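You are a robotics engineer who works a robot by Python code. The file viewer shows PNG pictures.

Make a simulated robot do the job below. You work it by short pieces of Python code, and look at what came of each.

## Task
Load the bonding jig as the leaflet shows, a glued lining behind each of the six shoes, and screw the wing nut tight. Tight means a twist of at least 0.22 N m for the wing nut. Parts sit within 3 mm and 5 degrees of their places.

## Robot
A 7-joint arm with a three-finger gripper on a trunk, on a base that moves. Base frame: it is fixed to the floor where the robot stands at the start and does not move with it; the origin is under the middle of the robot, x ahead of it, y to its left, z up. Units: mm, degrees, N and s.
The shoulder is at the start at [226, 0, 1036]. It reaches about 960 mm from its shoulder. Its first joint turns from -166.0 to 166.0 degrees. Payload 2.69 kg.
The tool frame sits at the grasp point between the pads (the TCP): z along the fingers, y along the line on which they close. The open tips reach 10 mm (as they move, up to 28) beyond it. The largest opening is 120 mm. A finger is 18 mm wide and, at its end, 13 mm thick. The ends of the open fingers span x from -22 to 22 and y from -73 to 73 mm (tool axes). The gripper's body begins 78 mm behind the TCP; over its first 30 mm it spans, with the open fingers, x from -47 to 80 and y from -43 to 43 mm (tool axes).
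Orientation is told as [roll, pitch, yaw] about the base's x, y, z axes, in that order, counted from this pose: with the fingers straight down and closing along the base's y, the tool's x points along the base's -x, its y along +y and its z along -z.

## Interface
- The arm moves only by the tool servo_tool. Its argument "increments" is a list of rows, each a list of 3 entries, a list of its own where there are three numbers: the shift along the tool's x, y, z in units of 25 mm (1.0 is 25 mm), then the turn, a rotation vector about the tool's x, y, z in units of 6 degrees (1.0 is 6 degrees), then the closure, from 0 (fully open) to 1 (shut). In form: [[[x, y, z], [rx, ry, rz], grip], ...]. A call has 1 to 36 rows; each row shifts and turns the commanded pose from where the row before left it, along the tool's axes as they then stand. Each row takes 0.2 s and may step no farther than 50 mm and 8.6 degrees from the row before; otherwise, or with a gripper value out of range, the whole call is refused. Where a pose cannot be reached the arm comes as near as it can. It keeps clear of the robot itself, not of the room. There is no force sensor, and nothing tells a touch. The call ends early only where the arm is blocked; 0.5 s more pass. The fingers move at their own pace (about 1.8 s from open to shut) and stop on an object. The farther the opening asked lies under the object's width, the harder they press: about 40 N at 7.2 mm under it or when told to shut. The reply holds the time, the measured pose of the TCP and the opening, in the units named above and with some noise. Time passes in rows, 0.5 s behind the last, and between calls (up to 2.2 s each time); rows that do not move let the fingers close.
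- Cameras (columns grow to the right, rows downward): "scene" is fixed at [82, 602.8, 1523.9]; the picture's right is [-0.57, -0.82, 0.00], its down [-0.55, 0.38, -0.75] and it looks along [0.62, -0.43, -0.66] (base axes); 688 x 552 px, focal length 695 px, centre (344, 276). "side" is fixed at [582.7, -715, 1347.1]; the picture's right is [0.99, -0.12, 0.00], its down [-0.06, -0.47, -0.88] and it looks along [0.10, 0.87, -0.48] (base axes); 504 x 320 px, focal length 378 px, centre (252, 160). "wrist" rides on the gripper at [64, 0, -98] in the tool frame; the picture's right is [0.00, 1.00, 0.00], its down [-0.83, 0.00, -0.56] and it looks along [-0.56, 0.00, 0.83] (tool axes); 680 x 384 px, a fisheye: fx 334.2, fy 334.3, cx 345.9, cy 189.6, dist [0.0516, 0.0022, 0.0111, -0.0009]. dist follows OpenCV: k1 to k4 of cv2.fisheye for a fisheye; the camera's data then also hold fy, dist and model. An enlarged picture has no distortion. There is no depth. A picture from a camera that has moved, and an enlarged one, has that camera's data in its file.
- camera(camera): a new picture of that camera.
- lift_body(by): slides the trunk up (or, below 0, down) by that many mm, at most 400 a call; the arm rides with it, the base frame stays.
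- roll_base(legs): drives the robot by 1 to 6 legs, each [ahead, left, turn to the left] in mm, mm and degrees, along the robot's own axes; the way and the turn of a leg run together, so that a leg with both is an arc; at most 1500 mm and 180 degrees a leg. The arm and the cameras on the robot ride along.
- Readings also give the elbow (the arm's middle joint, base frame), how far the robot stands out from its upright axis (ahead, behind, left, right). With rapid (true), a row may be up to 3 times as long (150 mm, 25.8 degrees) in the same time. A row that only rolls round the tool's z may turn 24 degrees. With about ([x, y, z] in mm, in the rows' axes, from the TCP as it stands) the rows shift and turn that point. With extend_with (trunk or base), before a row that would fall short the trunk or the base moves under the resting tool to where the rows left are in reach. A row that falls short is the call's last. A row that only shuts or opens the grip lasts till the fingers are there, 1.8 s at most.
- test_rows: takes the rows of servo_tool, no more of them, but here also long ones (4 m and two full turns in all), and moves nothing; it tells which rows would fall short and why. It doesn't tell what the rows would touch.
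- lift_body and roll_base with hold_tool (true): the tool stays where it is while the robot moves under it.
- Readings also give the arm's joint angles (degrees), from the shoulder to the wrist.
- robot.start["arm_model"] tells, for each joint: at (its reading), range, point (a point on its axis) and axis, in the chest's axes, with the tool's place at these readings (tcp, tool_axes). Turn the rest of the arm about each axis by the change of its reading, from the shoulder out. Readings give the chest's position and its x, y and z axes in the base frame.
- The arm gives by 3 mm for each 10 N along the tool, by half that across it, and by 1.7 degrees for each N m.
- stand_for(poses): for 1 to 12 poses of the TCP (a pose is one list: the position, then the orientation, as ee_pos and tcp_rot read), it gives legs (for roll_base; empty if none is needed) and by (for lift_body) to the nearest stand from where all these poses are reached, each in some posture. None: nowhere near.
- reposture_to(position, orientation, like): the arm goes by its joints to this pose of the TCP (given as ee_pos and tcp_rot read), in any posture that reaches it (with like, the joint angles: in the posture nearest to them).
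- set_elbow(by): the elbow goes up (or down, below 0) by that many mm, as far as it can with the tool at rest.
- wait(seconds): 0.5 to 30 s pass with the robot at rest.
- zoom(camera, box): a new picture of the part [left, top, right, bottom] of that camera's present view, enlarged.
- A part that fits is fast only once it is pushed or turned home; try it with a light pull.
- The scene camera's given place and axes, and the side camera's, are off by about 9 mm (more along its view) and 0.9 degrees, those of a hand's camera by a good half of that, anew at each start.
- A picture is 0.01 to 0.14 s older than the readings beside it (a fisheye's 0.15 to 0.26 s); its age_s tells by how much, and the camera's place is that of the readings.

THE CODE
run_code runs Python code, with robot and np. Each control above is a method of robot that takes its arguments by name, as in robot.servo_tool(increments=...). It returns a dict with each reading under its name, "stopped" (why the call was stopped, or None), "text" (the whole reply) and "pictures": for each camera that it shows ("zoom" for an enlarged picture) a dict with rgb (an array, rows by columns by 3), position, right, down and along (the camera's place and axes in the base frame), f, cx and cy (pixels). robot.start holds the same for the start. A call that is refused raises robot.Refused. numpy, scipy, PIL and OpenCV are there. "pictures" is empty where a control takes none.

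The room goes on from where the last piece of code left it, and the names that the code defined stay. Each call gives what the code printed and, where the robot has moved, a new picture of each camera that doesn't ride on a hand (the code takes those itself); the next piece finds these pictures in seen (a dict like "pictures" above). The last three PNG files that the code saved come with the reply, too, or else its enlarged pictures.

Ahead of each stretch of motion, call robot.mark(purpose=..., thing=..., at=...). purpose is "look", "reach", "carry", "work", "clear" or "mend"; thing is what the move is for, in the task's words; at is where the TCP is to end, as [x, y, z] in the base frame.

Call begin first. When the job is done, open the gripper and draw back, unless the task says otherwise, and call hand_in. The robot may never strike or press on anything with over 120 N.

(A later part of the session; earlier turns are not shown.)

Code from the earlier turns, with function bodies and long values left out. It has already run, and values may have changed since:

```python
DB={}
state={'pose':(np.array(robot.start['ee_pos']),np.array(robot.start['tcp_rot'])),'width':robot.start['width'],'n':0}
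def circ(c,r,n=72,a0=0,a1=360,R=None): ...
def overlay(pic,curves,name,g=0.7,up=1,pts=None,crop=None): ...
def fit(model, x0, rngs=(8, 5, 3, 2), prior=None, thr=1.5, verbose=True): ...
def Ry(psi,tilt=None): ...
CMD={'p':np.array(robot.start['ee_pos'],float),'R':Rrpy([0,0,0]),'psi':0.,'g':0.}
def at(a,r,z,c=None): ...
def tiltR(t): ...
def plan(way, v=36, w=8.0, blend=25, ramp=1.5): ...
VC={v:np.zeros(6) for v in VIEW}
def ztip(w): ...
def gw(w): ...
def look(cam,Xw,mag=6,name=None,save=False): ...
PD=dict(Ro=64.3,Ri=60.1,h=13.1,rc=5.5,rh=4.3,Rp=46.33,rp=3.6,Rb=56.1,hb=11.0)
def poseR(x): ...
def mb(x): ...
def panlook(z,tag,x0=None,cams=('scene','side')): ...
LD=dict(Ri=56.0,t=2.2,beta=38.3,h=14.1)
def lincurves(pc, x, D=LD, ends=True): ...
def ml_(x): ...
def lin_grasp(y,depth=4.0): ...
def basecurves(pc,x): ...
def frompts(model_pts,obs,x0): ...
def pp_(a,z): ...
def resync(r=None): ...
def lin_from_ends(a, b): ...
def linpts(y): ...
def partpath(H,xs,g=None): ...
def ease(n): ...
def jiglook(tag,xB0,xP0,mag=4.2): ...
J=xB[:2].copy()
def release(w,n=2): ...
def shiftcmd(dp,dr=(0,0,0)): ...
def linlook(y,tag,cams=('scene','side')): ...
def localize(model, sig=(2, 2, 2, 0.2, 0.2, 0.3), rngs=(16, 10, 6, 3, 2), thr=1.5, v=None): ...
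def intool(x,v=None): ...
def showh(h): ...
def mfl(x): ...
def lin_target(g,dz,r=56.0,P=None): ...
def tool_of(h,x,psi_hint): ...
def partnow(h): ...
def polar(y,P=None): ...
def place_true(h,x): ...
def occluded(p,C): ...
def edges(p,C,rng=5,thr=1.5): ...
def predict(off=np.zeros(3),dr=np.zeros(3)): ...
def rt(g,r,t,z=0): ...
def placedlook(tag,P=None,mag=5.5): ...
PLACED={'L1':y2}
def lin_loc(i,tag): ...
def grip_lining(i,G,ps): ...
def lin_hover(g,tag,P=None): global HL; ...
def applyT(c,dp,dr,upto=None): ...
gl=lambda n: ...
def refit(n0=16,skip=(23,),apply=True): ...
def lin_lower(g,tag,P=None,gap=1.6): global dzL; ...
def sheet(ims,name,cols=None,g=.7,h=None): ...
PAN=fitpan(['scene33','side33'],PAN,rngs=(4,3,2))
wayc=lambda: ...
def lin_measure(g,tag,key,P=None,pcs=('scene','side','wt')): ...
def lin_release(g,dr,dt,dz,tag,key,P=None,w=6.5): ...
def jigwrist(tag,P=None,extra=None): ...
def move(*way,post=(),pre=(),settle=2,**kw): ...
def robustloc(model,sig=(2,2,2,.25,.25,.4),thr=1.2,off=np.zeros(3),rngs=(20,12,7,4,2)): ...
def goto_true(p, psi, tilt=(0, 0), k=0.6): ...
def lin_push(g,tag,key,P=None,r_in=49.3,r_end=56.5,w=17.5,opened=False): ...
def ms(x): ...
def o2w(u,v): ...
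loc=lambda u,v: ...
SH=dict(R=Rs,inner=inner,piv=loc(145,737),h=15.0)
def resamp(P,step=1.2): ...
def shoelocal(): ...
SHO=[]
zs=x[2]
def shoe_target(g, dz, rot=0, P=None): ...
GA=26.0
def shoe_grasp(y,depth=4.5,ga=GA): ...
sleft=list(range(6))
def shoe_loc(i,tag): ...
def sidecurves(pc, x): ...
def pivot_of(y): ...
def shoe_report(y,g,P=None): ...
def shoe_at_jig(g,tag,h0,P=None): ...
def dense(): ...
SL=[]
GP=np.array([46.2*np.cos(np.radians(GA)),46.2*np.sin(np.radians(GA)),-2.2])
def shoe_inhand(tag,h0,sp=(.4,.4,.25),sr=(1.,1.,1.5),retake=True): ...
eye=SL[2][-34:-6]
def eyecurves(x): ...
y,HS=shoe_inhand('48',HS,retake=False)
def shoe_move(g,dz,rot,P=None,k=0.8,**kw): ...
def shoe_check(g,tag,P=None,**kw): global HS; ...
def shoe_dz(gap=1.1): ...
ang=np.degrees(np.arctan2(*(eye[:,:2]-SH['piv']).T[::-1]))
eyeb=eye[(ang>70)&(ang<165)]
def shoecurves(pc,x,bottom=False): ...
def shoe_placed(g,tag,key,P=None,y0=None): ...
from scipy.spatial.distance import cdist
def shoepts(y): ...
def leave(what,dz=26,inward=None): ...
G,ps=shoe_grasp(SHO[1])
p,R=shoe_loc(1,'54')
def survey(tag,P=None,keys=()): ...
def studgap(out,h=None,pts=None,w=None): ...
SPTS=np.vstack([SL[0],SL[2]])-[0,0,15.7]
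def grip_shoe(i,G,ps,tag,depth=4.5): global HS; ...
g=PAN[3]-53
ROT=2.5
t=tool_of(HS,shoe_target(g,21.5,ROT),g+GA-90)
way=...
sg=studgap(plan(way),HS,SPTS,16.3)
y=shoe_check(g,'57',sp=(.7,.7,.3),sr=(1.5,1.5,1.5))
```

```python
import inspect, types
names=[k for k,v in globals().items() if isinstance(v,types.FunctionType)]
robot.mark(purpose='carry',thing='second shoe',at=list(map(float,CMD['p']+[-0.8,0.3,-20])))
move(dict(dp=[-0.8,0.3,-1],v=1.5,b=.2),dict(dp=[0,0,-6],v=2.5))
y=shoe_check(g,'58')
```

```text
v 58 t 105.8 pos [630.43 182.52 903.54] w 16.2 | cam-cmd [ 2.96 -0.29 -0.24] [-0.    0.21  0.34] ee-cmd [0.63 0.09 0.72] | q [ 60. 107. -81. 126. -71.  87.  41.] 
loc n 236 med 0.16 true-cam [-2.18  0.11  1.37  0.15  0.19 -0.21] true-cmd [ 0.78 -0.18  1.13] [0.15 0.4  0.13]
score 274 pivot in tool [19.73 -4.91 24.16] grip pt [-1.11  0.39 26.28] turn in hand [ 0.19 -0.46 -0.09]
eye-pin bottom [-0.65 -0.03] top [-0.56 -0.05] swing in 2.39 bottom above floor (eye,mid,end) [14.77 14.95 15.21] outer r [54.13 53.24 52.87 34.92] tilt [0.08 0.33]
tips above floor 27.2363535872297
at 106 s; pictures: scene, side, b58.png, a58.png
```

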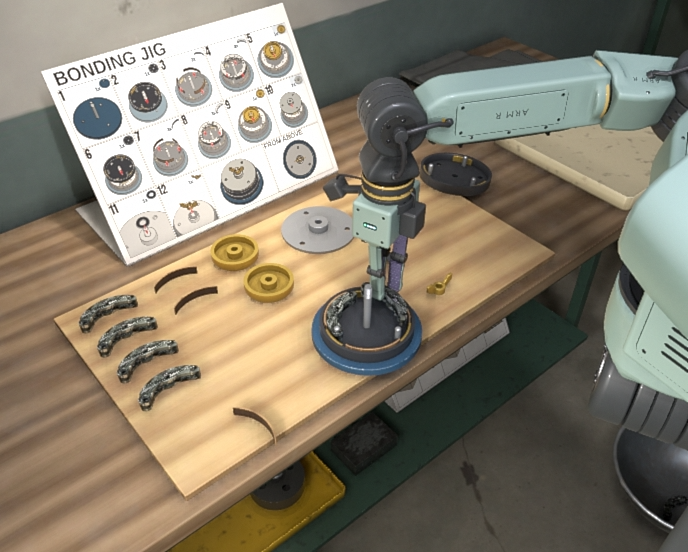

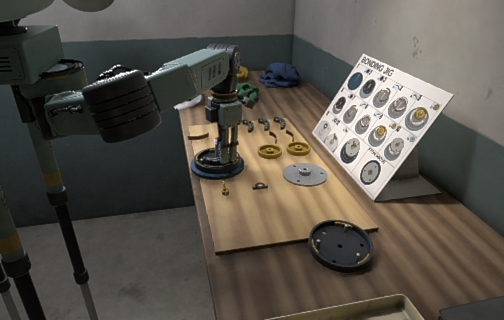

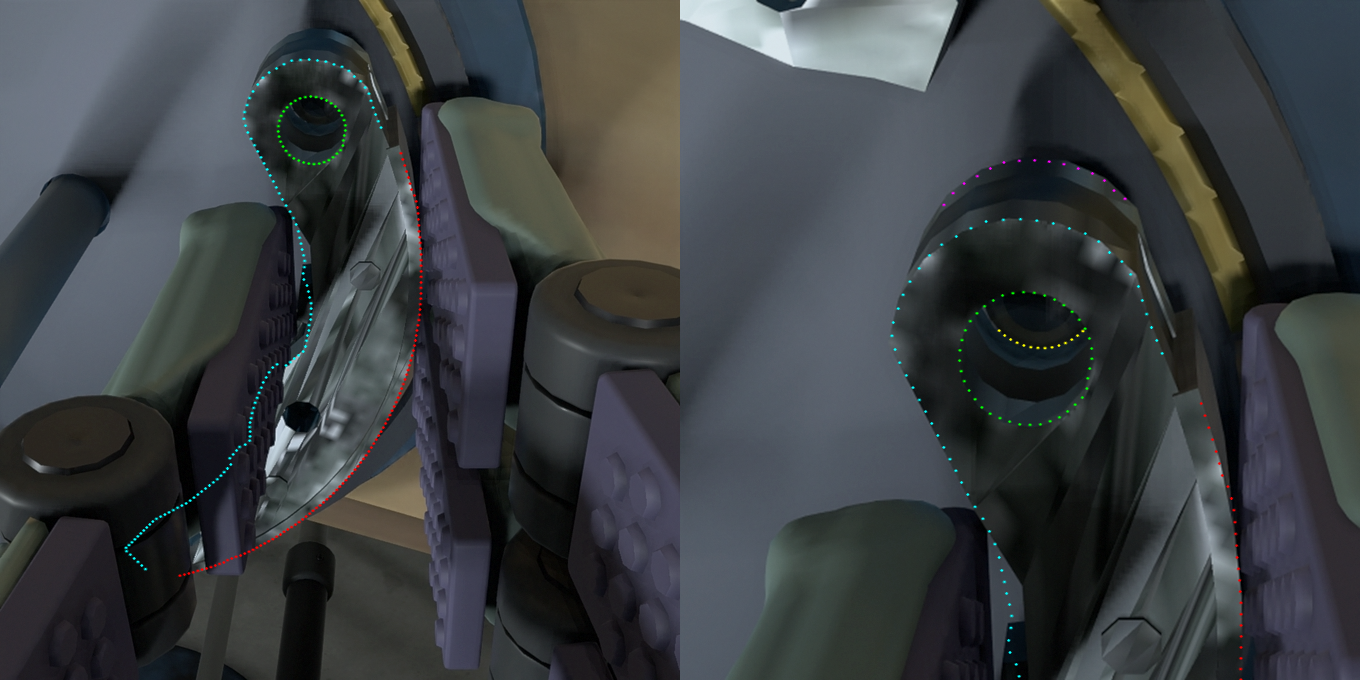

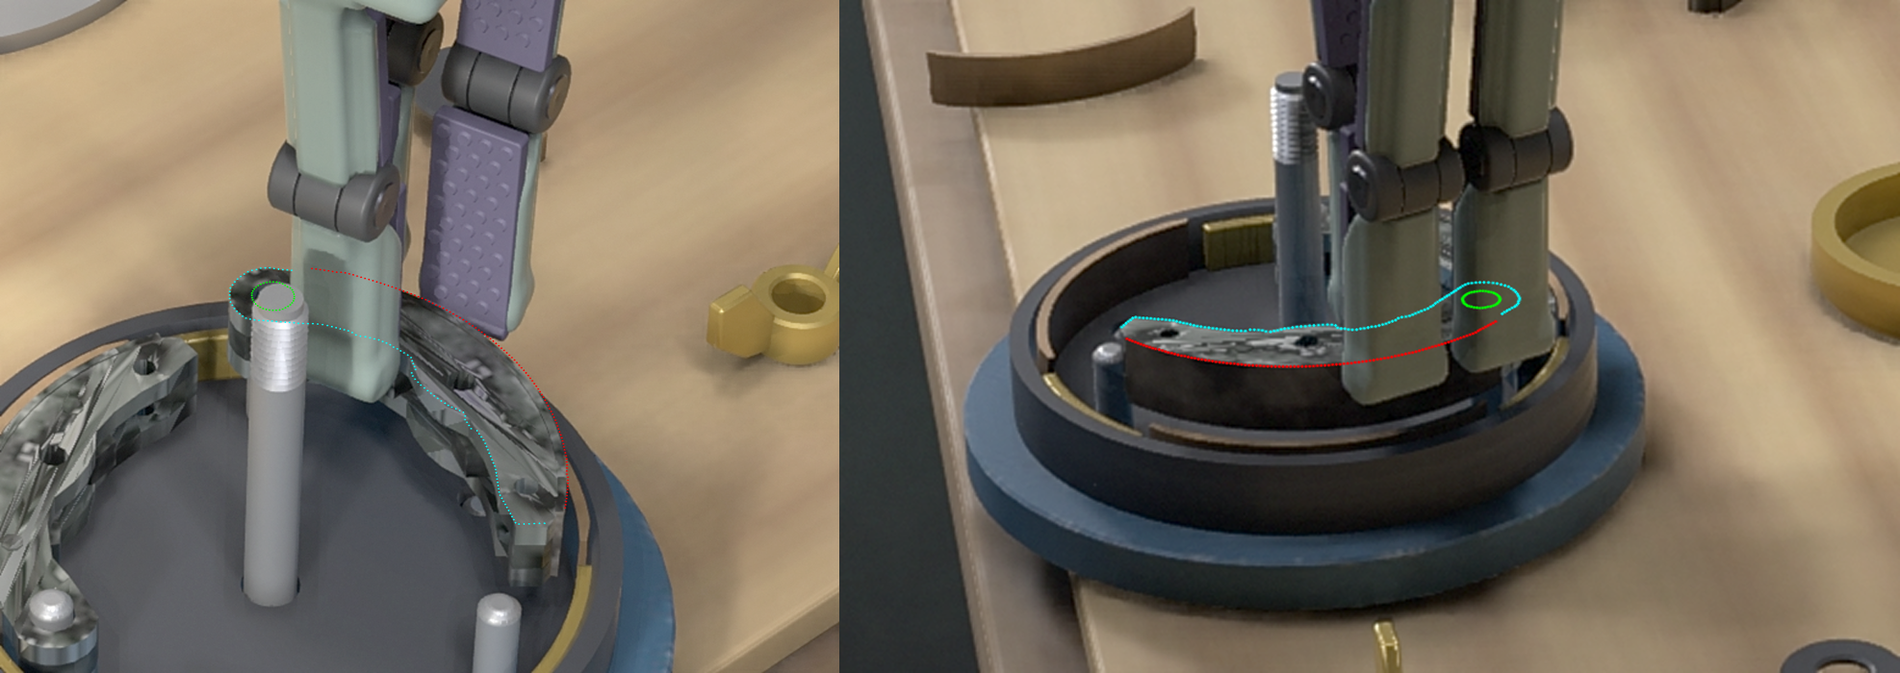

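```python
dz=shoe_dz();print(dz,SH,LD)
move(shoe_move(g,dz+0.6,ROT,k=1,v=3.5,b=0.5),shoe_move(g,dz,-0.8,k=1,v=1.5),w=2.5)
y=shoe_check(g,'59')
```

```text
2.909336025151564 {'R': np.float64(54.427920107585955), 'inner': array([[ 35.89, -38.91],
       [ 33.09, -40.13],
       [ 28.36, -37.28],
       [ 30.58, -29.36],
       [ 34.05, -23.66],
       [ 36.56, -17.08],
       [ 37.99, -10.05],
       [ 36.42,  -5.4 ],
       [ 36.13,   0.03],
       [ 36.44,   3.77],
       [ 38.64,   8.94],
       [ 37.54,  12.9 ],
       [ 36.02,  16.71],
       [ 33.83,  20.55],
       [ 31.36,  23.73],
       [ 27.16,  27.23],
       [ 22.8 ,  30.98],
       [ 19.53,  34.69],
       [ 19.21,  37.37],
       [ 19.99,  40.26],
       [ 21.75,  42.7 ],
       [ 24.31,  44.27],
       [ 28.09,  44.87],
       [ 31.38,  43.74],
       [ 35.  ,  40.27]]), 'piv': array([27.61, 36.63]), 'h': 15.7} {'Ri': np.float64(55.25865302504026), 't': np.float64(2.1879461465798844), 'beta': np.float64(38.83486255865113), 'h': np.float64(14.188550139718112)}
v 59 t 107.5 pos [629.45 182.64 891.29] w 16.2 | cam-cmd [ 0.8   0.6  -0.56] [-0.09  0.08  0.1 ] ee-cmd [ 1.05 -0.05  1.55] | q [ 60. 106. -82. 127. -73.  86.  38.] 
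loc n 204 med 0.18 true-cam [-0.45 -1.01  1.01  0.13  0.19 -0.27] true-cmd [ 0.34 -0.41  0.45] [ 0.04  0.28 -0.17]
score 292 pivot in tool [19.86 -4.85 23.76] grip pt [-0.98  0.39 25.95] turn in hand [0.19 0.18 0.16]
eye-pin bottom [-0.11 -0.31] top [-0.16 -0.35] swing in -0.34 bottom above floor (eye,mid,end) [2.64 2.45 2.37] outer r [55.18 55.31 55.08 36.99] tilt [ 0.15 -0.19]
tips above floor 14.619634446529062
at 108 s; pictures: scene, side, b59.png, a59.png
```

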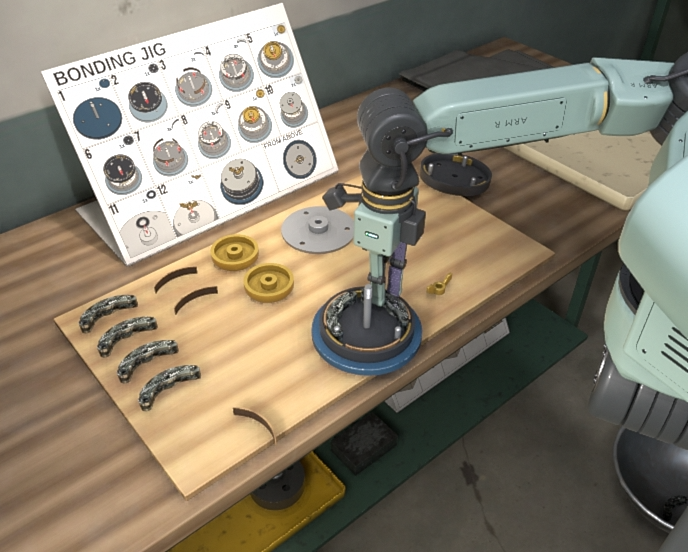

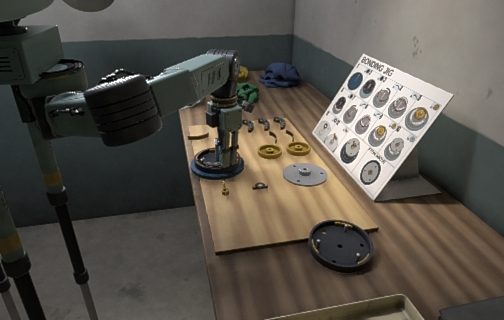

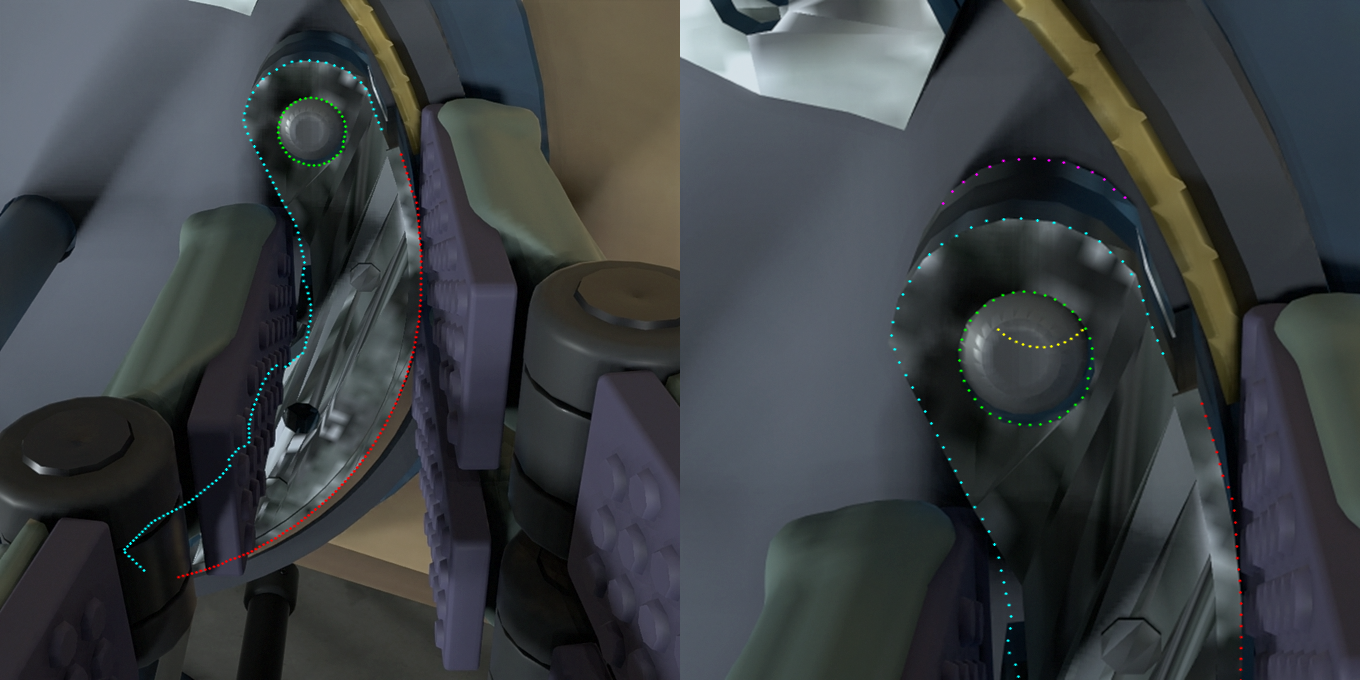

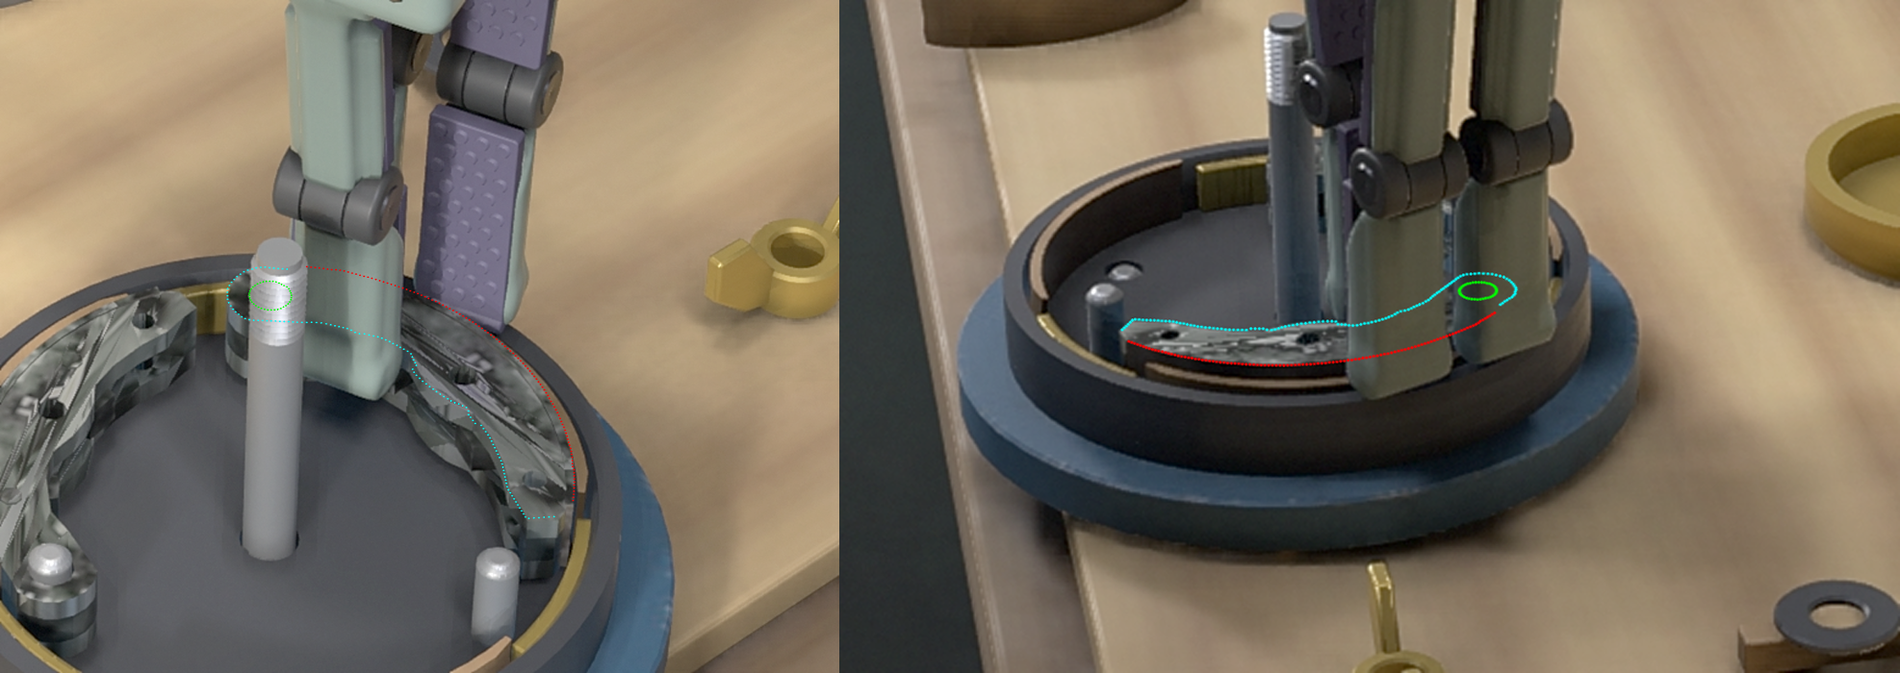

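```python
robot.mark(purpose='clear',thing='second shoe',at=list(map(float,CMD['p'])))
release(22.5)
y=shoe_placed(g,'60','S2')
```

```text
v 60 t 108.3 pos [629.37 182.71 891.29] w 22.7 | cam-cmd [ 0.71  0.67 -0.56] [-0.1   0.08  0.1 ] ee-cmd [ 1.05 -0.05  1.55] | q [ 60. 106. -82. 127. -73.  86.  38.] 
loc n 222 med 0.14 true-cam [-0.5  -1.13  0.95  0.09  0.15 -0.29] true-cmd [ 0.22 -0.46  0.39] [-0.01  0.22 -0.19]
score 288
eye-pin bottom [-0.26  0.51] top [-0.14  0.49] swing in -1.13 bottom above floor (eye,mid,end) [-0.07  0.16  0.5 ] outer r [54.72 54.98 55.   36.65] tilt [0.06 0.44]
at 108 s; pictures: scene, side, a60.png
```

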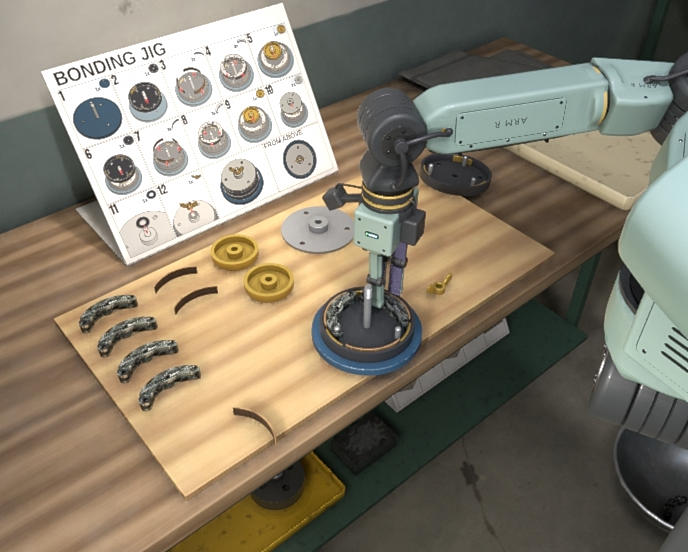

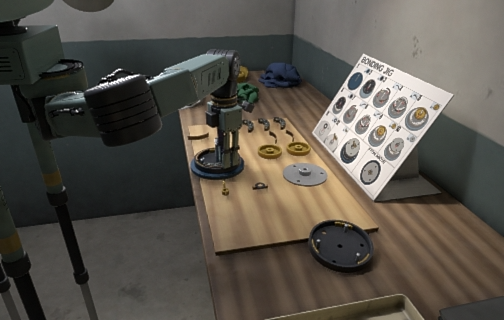

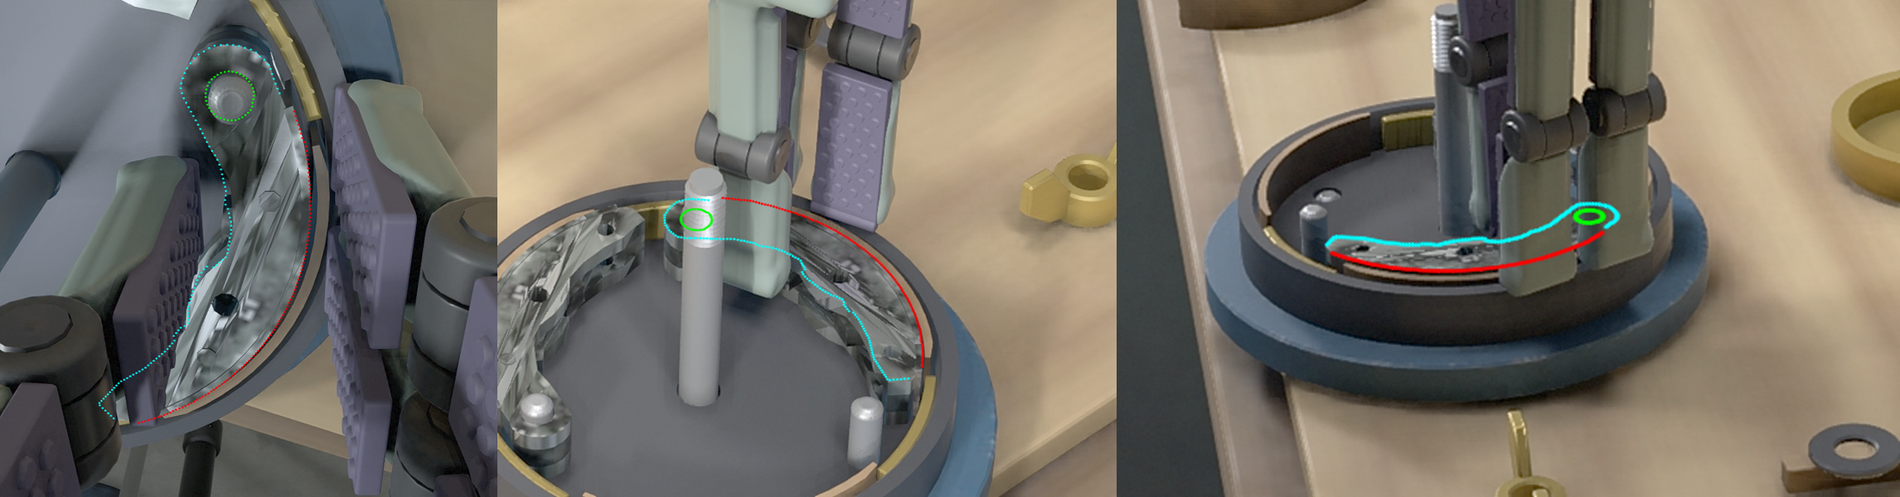

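```python
def setgrip(ga):
    global GA,GR,GW,GP
    GA=ga;GR,GW={26:(46.2,16.2),0:(45.25,18.2)}[int(ga)];GP=np.r_[GR*np.cos(np.radians(ga)),GR*np.sin(np.radians(ga)),-2.2]
def shoe_grasp(y,depth=4.5):
    return at(y[3]+GA,GR,y[2]+ztip(GW)-depth,y[:2]),y[3]+GA-90
def grip_shoe(i,G,ps,tag,depth=4.5):
    global HS
    move(goto_true(G,ps,k=0.8),v=6)
    p,R=shoe_loc(i,tag);d=zs-(p[2]-ztip(GW));print('tool-G',p-G,'depth',d)
    assert 3.2<d<6.5
    h=intool(SHO[i]);gp=h[0]+h[1]@GP;HS=(h[0]+[-0.5,-gp[1]+0.3,0.3],h[1])
    move(pre=[gw(GW-10)]*2);assert GW-2<state['width']<GW+3,state['width']
    sleft.remove(i)
setgrip(0)
G,ps=shoe_grasp(SHO[2]);print(G,ps)
p0=CMD['p'].copy()
way=[dict(dp=[0,0,24],v=12,b=8),dict(p=[665,230,925],psi=-135,g=gw(29),b=30),dict(p=G+[0,-10,45],psi=ps,b=25),dict(p=G+[0,0,9],v=18)]
out=plan(way);print(len(out),studgap(out))
assert studgap(out)>3
robot.mark(purpose='reach',thing='third shoe',at=list(map(float,G)))
move(*way,check=True)
p,R=shoe_loc(2,'61');print(p-G)
survey('61',keys=[('S1',32.6),('S2',-87.4)])
```

```text
[674.69 482.68 871.73] -87.87463649375827
14 8.390034198175062
v 61 t 111.7 pos [675.97 483.87 879.6 ] w 28.7 | cam-cmd [ 1.28  1.18 -1.13] [ 0.06 -0.18  0.16] ee-cmd [ 0.41  0.12 -0.43] | q [  8. 102. -89.  94. -79.  90.  -6.] 
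loc n 271 med 0.36 true-cam [-1.22 -0.26  1.57  0.05  0.13 -0.11] true-cmd [0.06 0.92 0.45] [ 0.11 -0.05  0.05]
[0.06 0.92 9.45]
S1 243 eye-pin bottom [-0.62  0.09] top [-0.37  0.01] swing in -2.2 bottom above floor (eye,mid,end) [ 0.47 -0.27 -0.57] outer r [55.3  55.86 55.82 37.53] tilt [0.27 0.9 ]
S2 266 eye-pin bottom [-0.37  0.46] top [-0.32  0.59] swing in -1.4 bottom above floor (eye,mid,end) [0.03 0.38 0.38] outer r [54.59 55.04 55.24 36.72] tilt [-0.46  0.2 ]
at 112 s; pictures: scene, side, b61.png, a61.png
```

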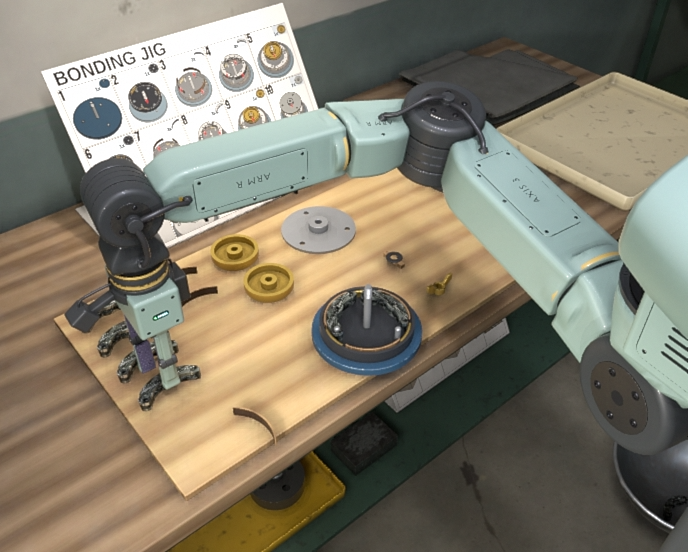

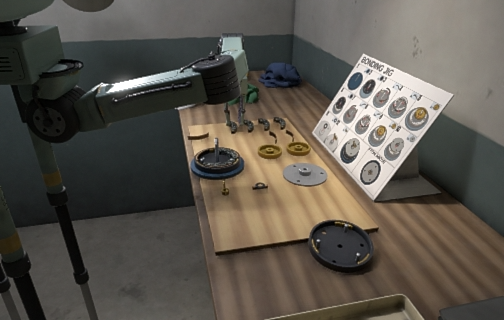

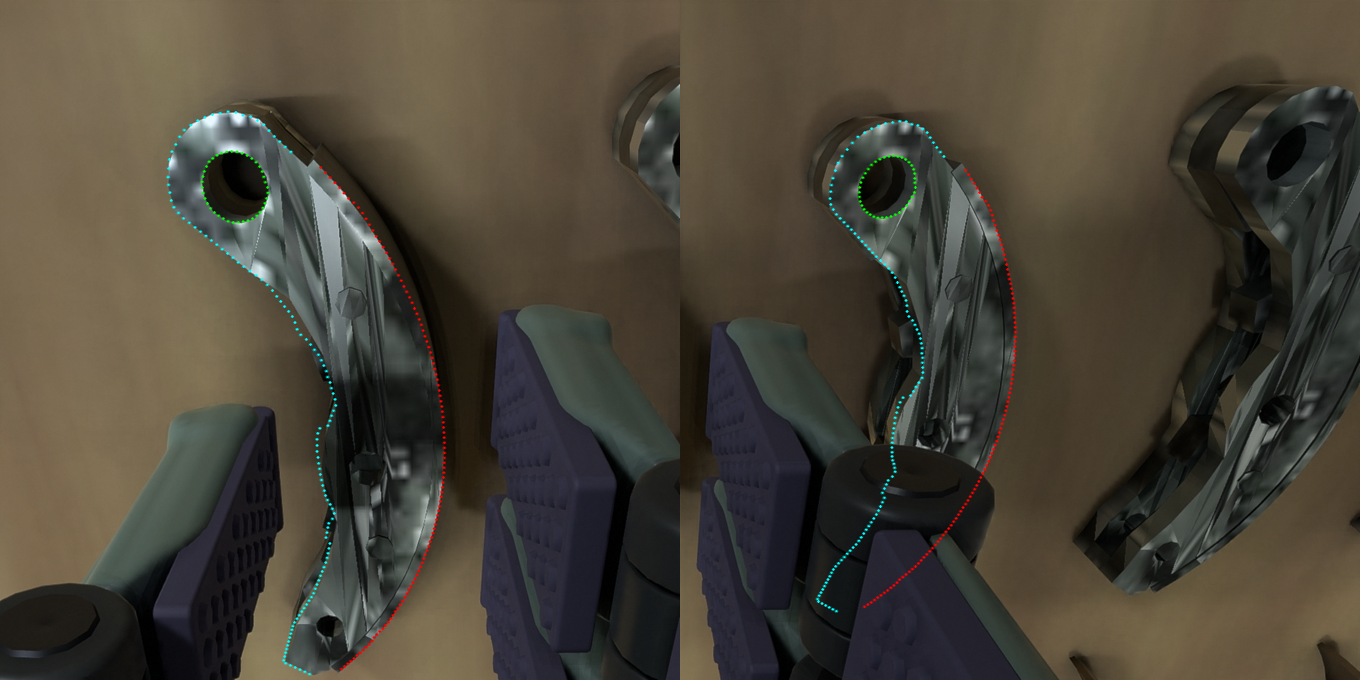

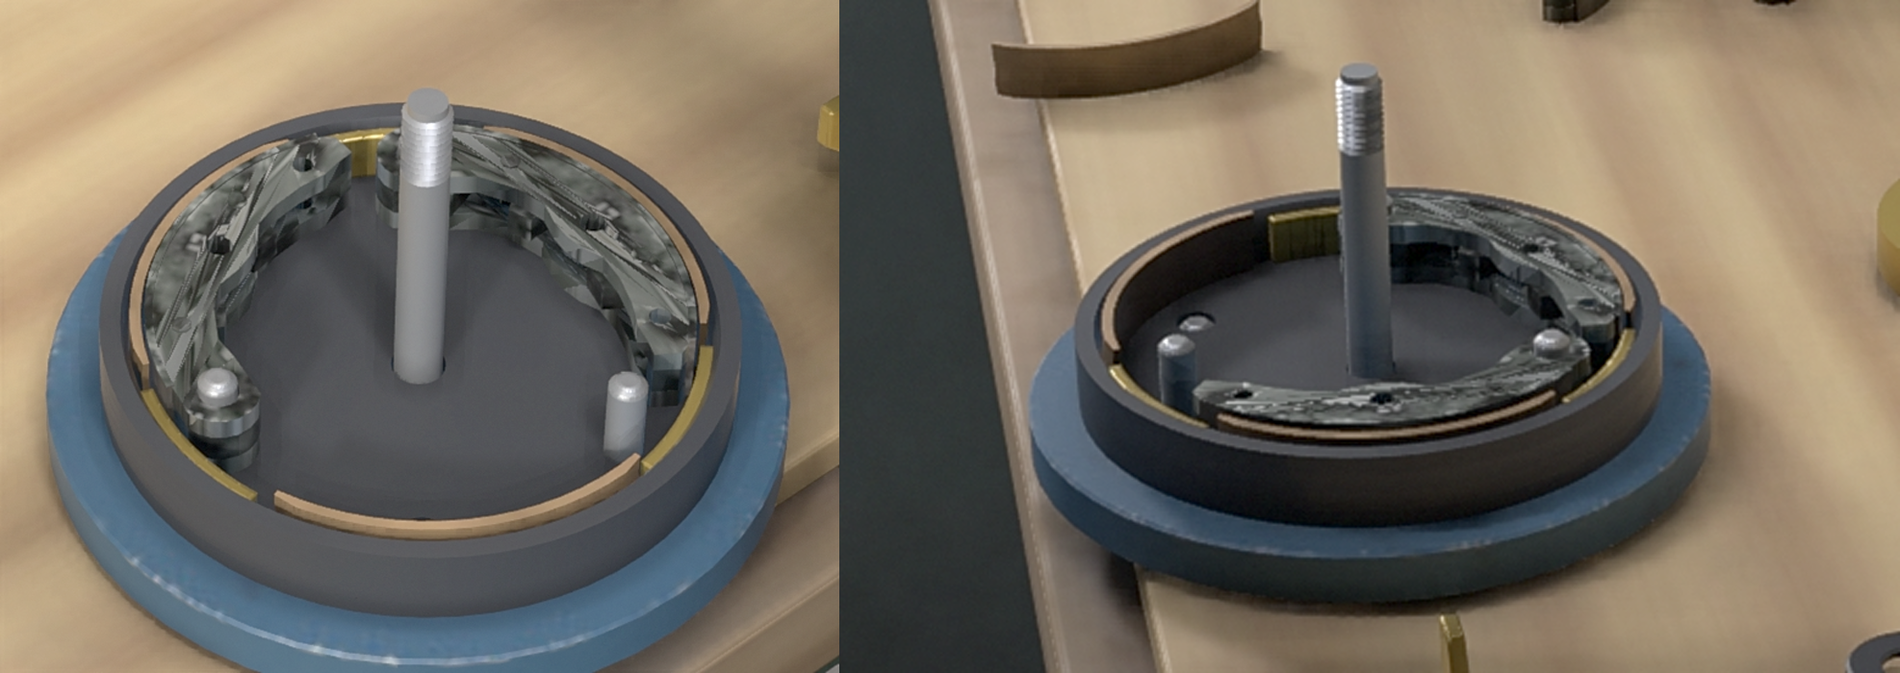

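```python
print(PLACED)
grip_shoe(2,G,ps,'62')
g=PAN[3]+240-53;ROT=1.3;print(g)
y,HS=shoe_inhand('62',HS,sp=(.7,.7,.3),sr=(1.5,1.5,1.5));print(y-SHO[2])
t=tool_of(HS,shoe_target(g,21.5,ROT),g+GA-90);print(t)
way=[dict(dp=[0,0,22],v=14,b=12),dict(p=[600,370,925],psi=0,b=40),dict(p=t['p']+[-6,22,12],psi=t['psi']-3,tilt=t['tilt'],b=14),dict(p=t['p'],psi=t['psi'],v=8)]
out=plan(way);print(len(out),studgap(out,HS,SPTS,18.3))
```

```text
{'L1': array([652.78, 251.47, 864.58,  32.65,   0.  ,   0.  ]), 'L2': array([608.3 , 166.2 , 864.58, -87.21,   0.  ,   0.  ]), 'L3': array([555.97, 247.78, 864.58, 153.26,   0.  ,   0.  ]), 'S1': array([607.35, 222.61, 866.26,  34.8 ,   0.27,   0.9 ]), 'S2': array([605.43, 221.5 , 865.95, -86.  ,  -0.46,   0.2 ])}
v 62 t 113.0 pos [676.21 481.54 870.77] w 28.7 | cam-cmd [ 1.57 -0.4  -0.6 ] [ 0.02 -0.    0.22] ee-cmd [ 2.16 -1.04 -0.67] | q [  9. 101. -90.  94. -79.  90.  -7.] 
loc n 262 med 0.38 true-cam [-0.73  0.54  0.54  0.11  0.15 -0.2 ] true-cmd [ 0.84  0.14 -0.06] [0.13 0.15 0.02]
tool-G [ 0.79 -0.6  -0.41] depth 4.914650660043662
v 63 t 114.2 pos [676.22 481.53 870.77] w 17.4 | cam-cmd [ 1.58 -0.41 -0.59] [0.02 0.03 0.18] ee-cmd [ 2.16 -1.04 -0.67] | q [  9. 101. -90.  94. -79.  90.  -7.] 
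152.63650400502718
score 303 pivot in tool [ 37.16 -18.13  22.51] grip pt [ 0.7  -0.18 25.05] turn in hand [ 0.    0.67 -0.46]
[ 1.31 -1.   -0.87  0.62  0.56 -0.09]
{'p': array([566.15, 243.17, 910.34]), 'psi': np.float64(60.86539603535164), 'tilt': array([ 0.46, -0.46])}
24 16.62708047133049
at 114 s; pictures: scene, side, b62.png, a62.png
```

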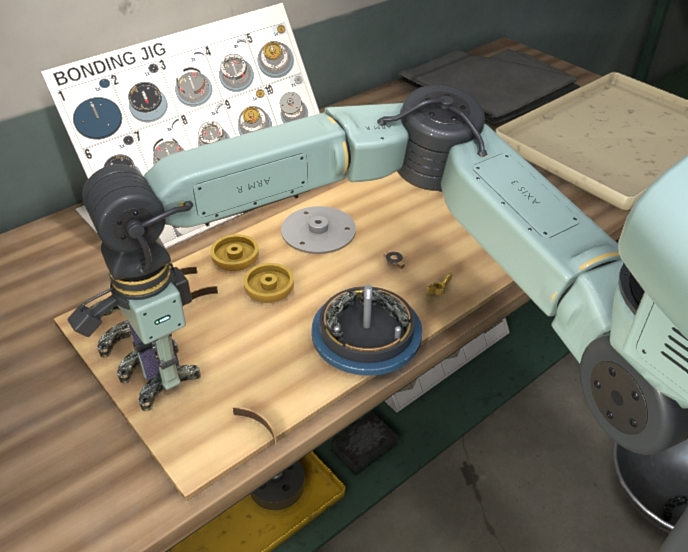

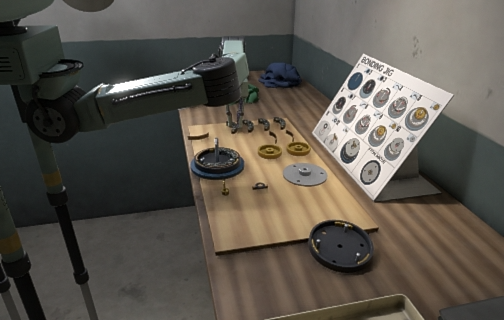

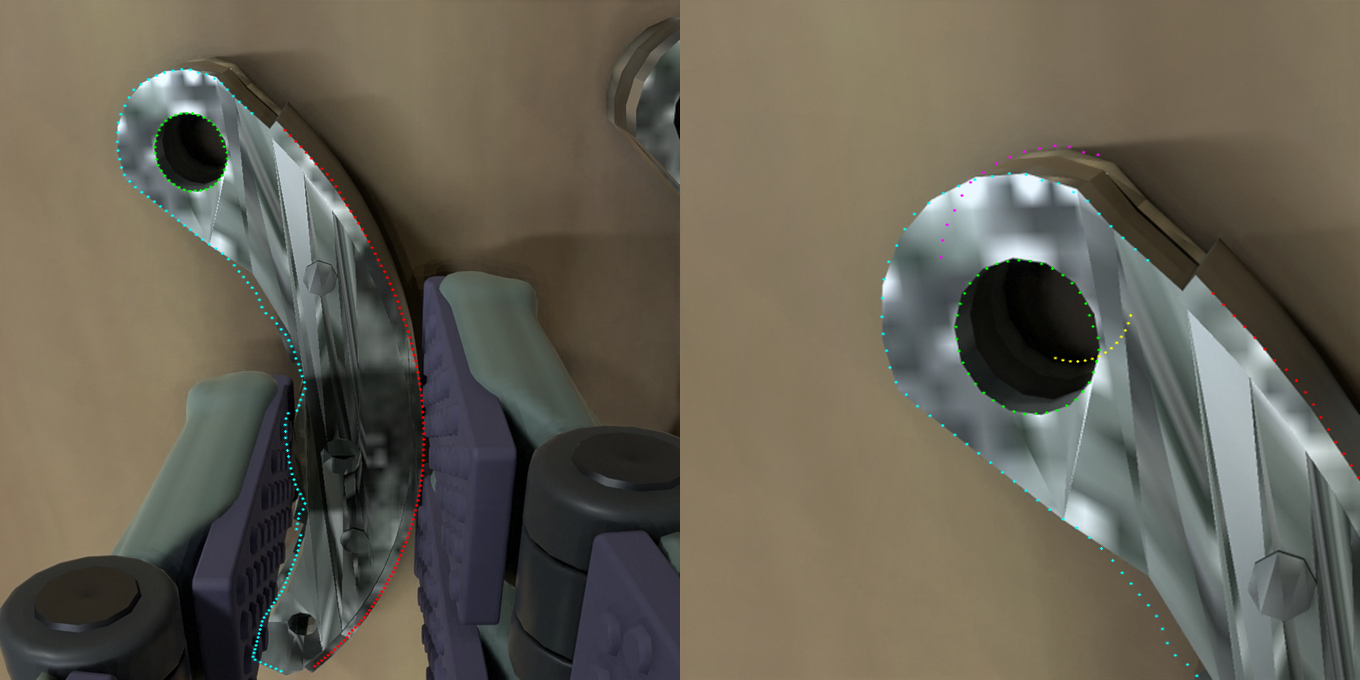

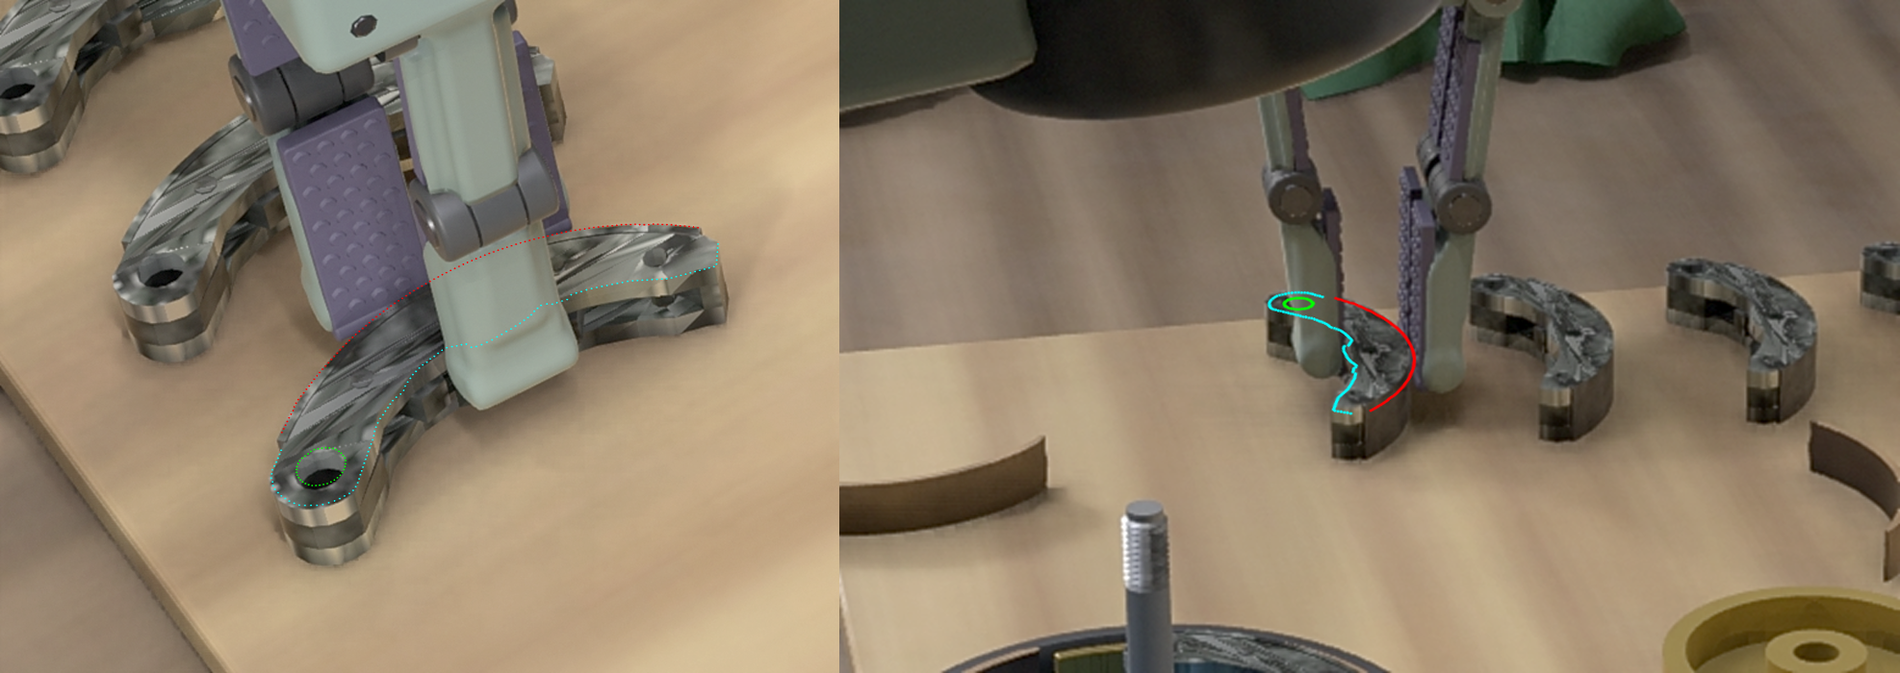

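```python
VC[63]=VC[62].copy()
h=intool(SHO[2]);gp=h[0]+h[1]@GP;HS=(h[0]+[0,-gp[1],0.3],h[1])
y,HS=shoe_inhand('62',HS,sp=(.7,.7,.3),sr=(1.,1.,1.5),retake=False);print(y-SHO[2])
t=tool_of(HS,shoe_target(g,21.5,ROT),g+GA-90);print(t)
way=[dict(dp=[0,0,22],v=14,b=12),dict(p=[600,370,925],psi=0,b=40),dict(p=t['p']+[-6,22,12],psi=t['psi']-3,tilt=t['tilt'],b=14),dict(p=t['p'],psi=t['psi'],v=8)]
assert studgap(plan(way),HS,SPTS,18.3)>5
robot.mark(purpose='carry',thing='third shoe',at=list(map(float,t['p']-[0,0,19])))
move(*way,check=True)
y=shoe_check(g,'64',sp=(.7,.7,.3),sr=(1.5,1.5,1.5))
```

```text
score 342 pivot in tool [ 37.12 -18.19  22.85] grip pt [ 0.64 -0.2  24.76] turn in hand [-0.24 -0.19 -0.47]
[ 0.48 -0.32 -0.13  0.47 -0.18 -0.25]
{'p': array([566.18, 243.52, 910.04]), 'psi': np.float64(60.82092130917984), 'tilt': array([-0.43, -0.29])}
v 64 t 119.5 pos [566.81 243.42 908.42] w 17.4 | cam-cmd [ 0.63 -0.11 -1.62] [ 0.12  0.06 -0.23] ee-cmd [ 0.92 -0.72 -1.64] | q [  50.   97.  -72.  134.  -73.   98. -154.] 
loc n 232 med 0.15 true-cam [-0.25  0.41  1.27  0.08  0.06 -0.04] true-cmd [ 0.37  0.3  -0.35] [ 0.2   0.13 -0.27]
score 302 pivot in tool [ 37.05 -18.25  22.91] grip pt [ 0.65 -0.12 24.94] turn in hand [ 0.28  0.06 -0.24]
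eye-pin bottom [0.24 0.43] top [0.21 0.43] swing in 1.33 bottom above floor (eye,mid,end) [20.96 20.96 21.02] outer r [54.39 53.91 53.65 35.58] tilt [ 0.01 -0.09]
tips above floor 31.932869329568007
at 120 s; pictures: scene, side, a62.png, b64.png, a64.png
```

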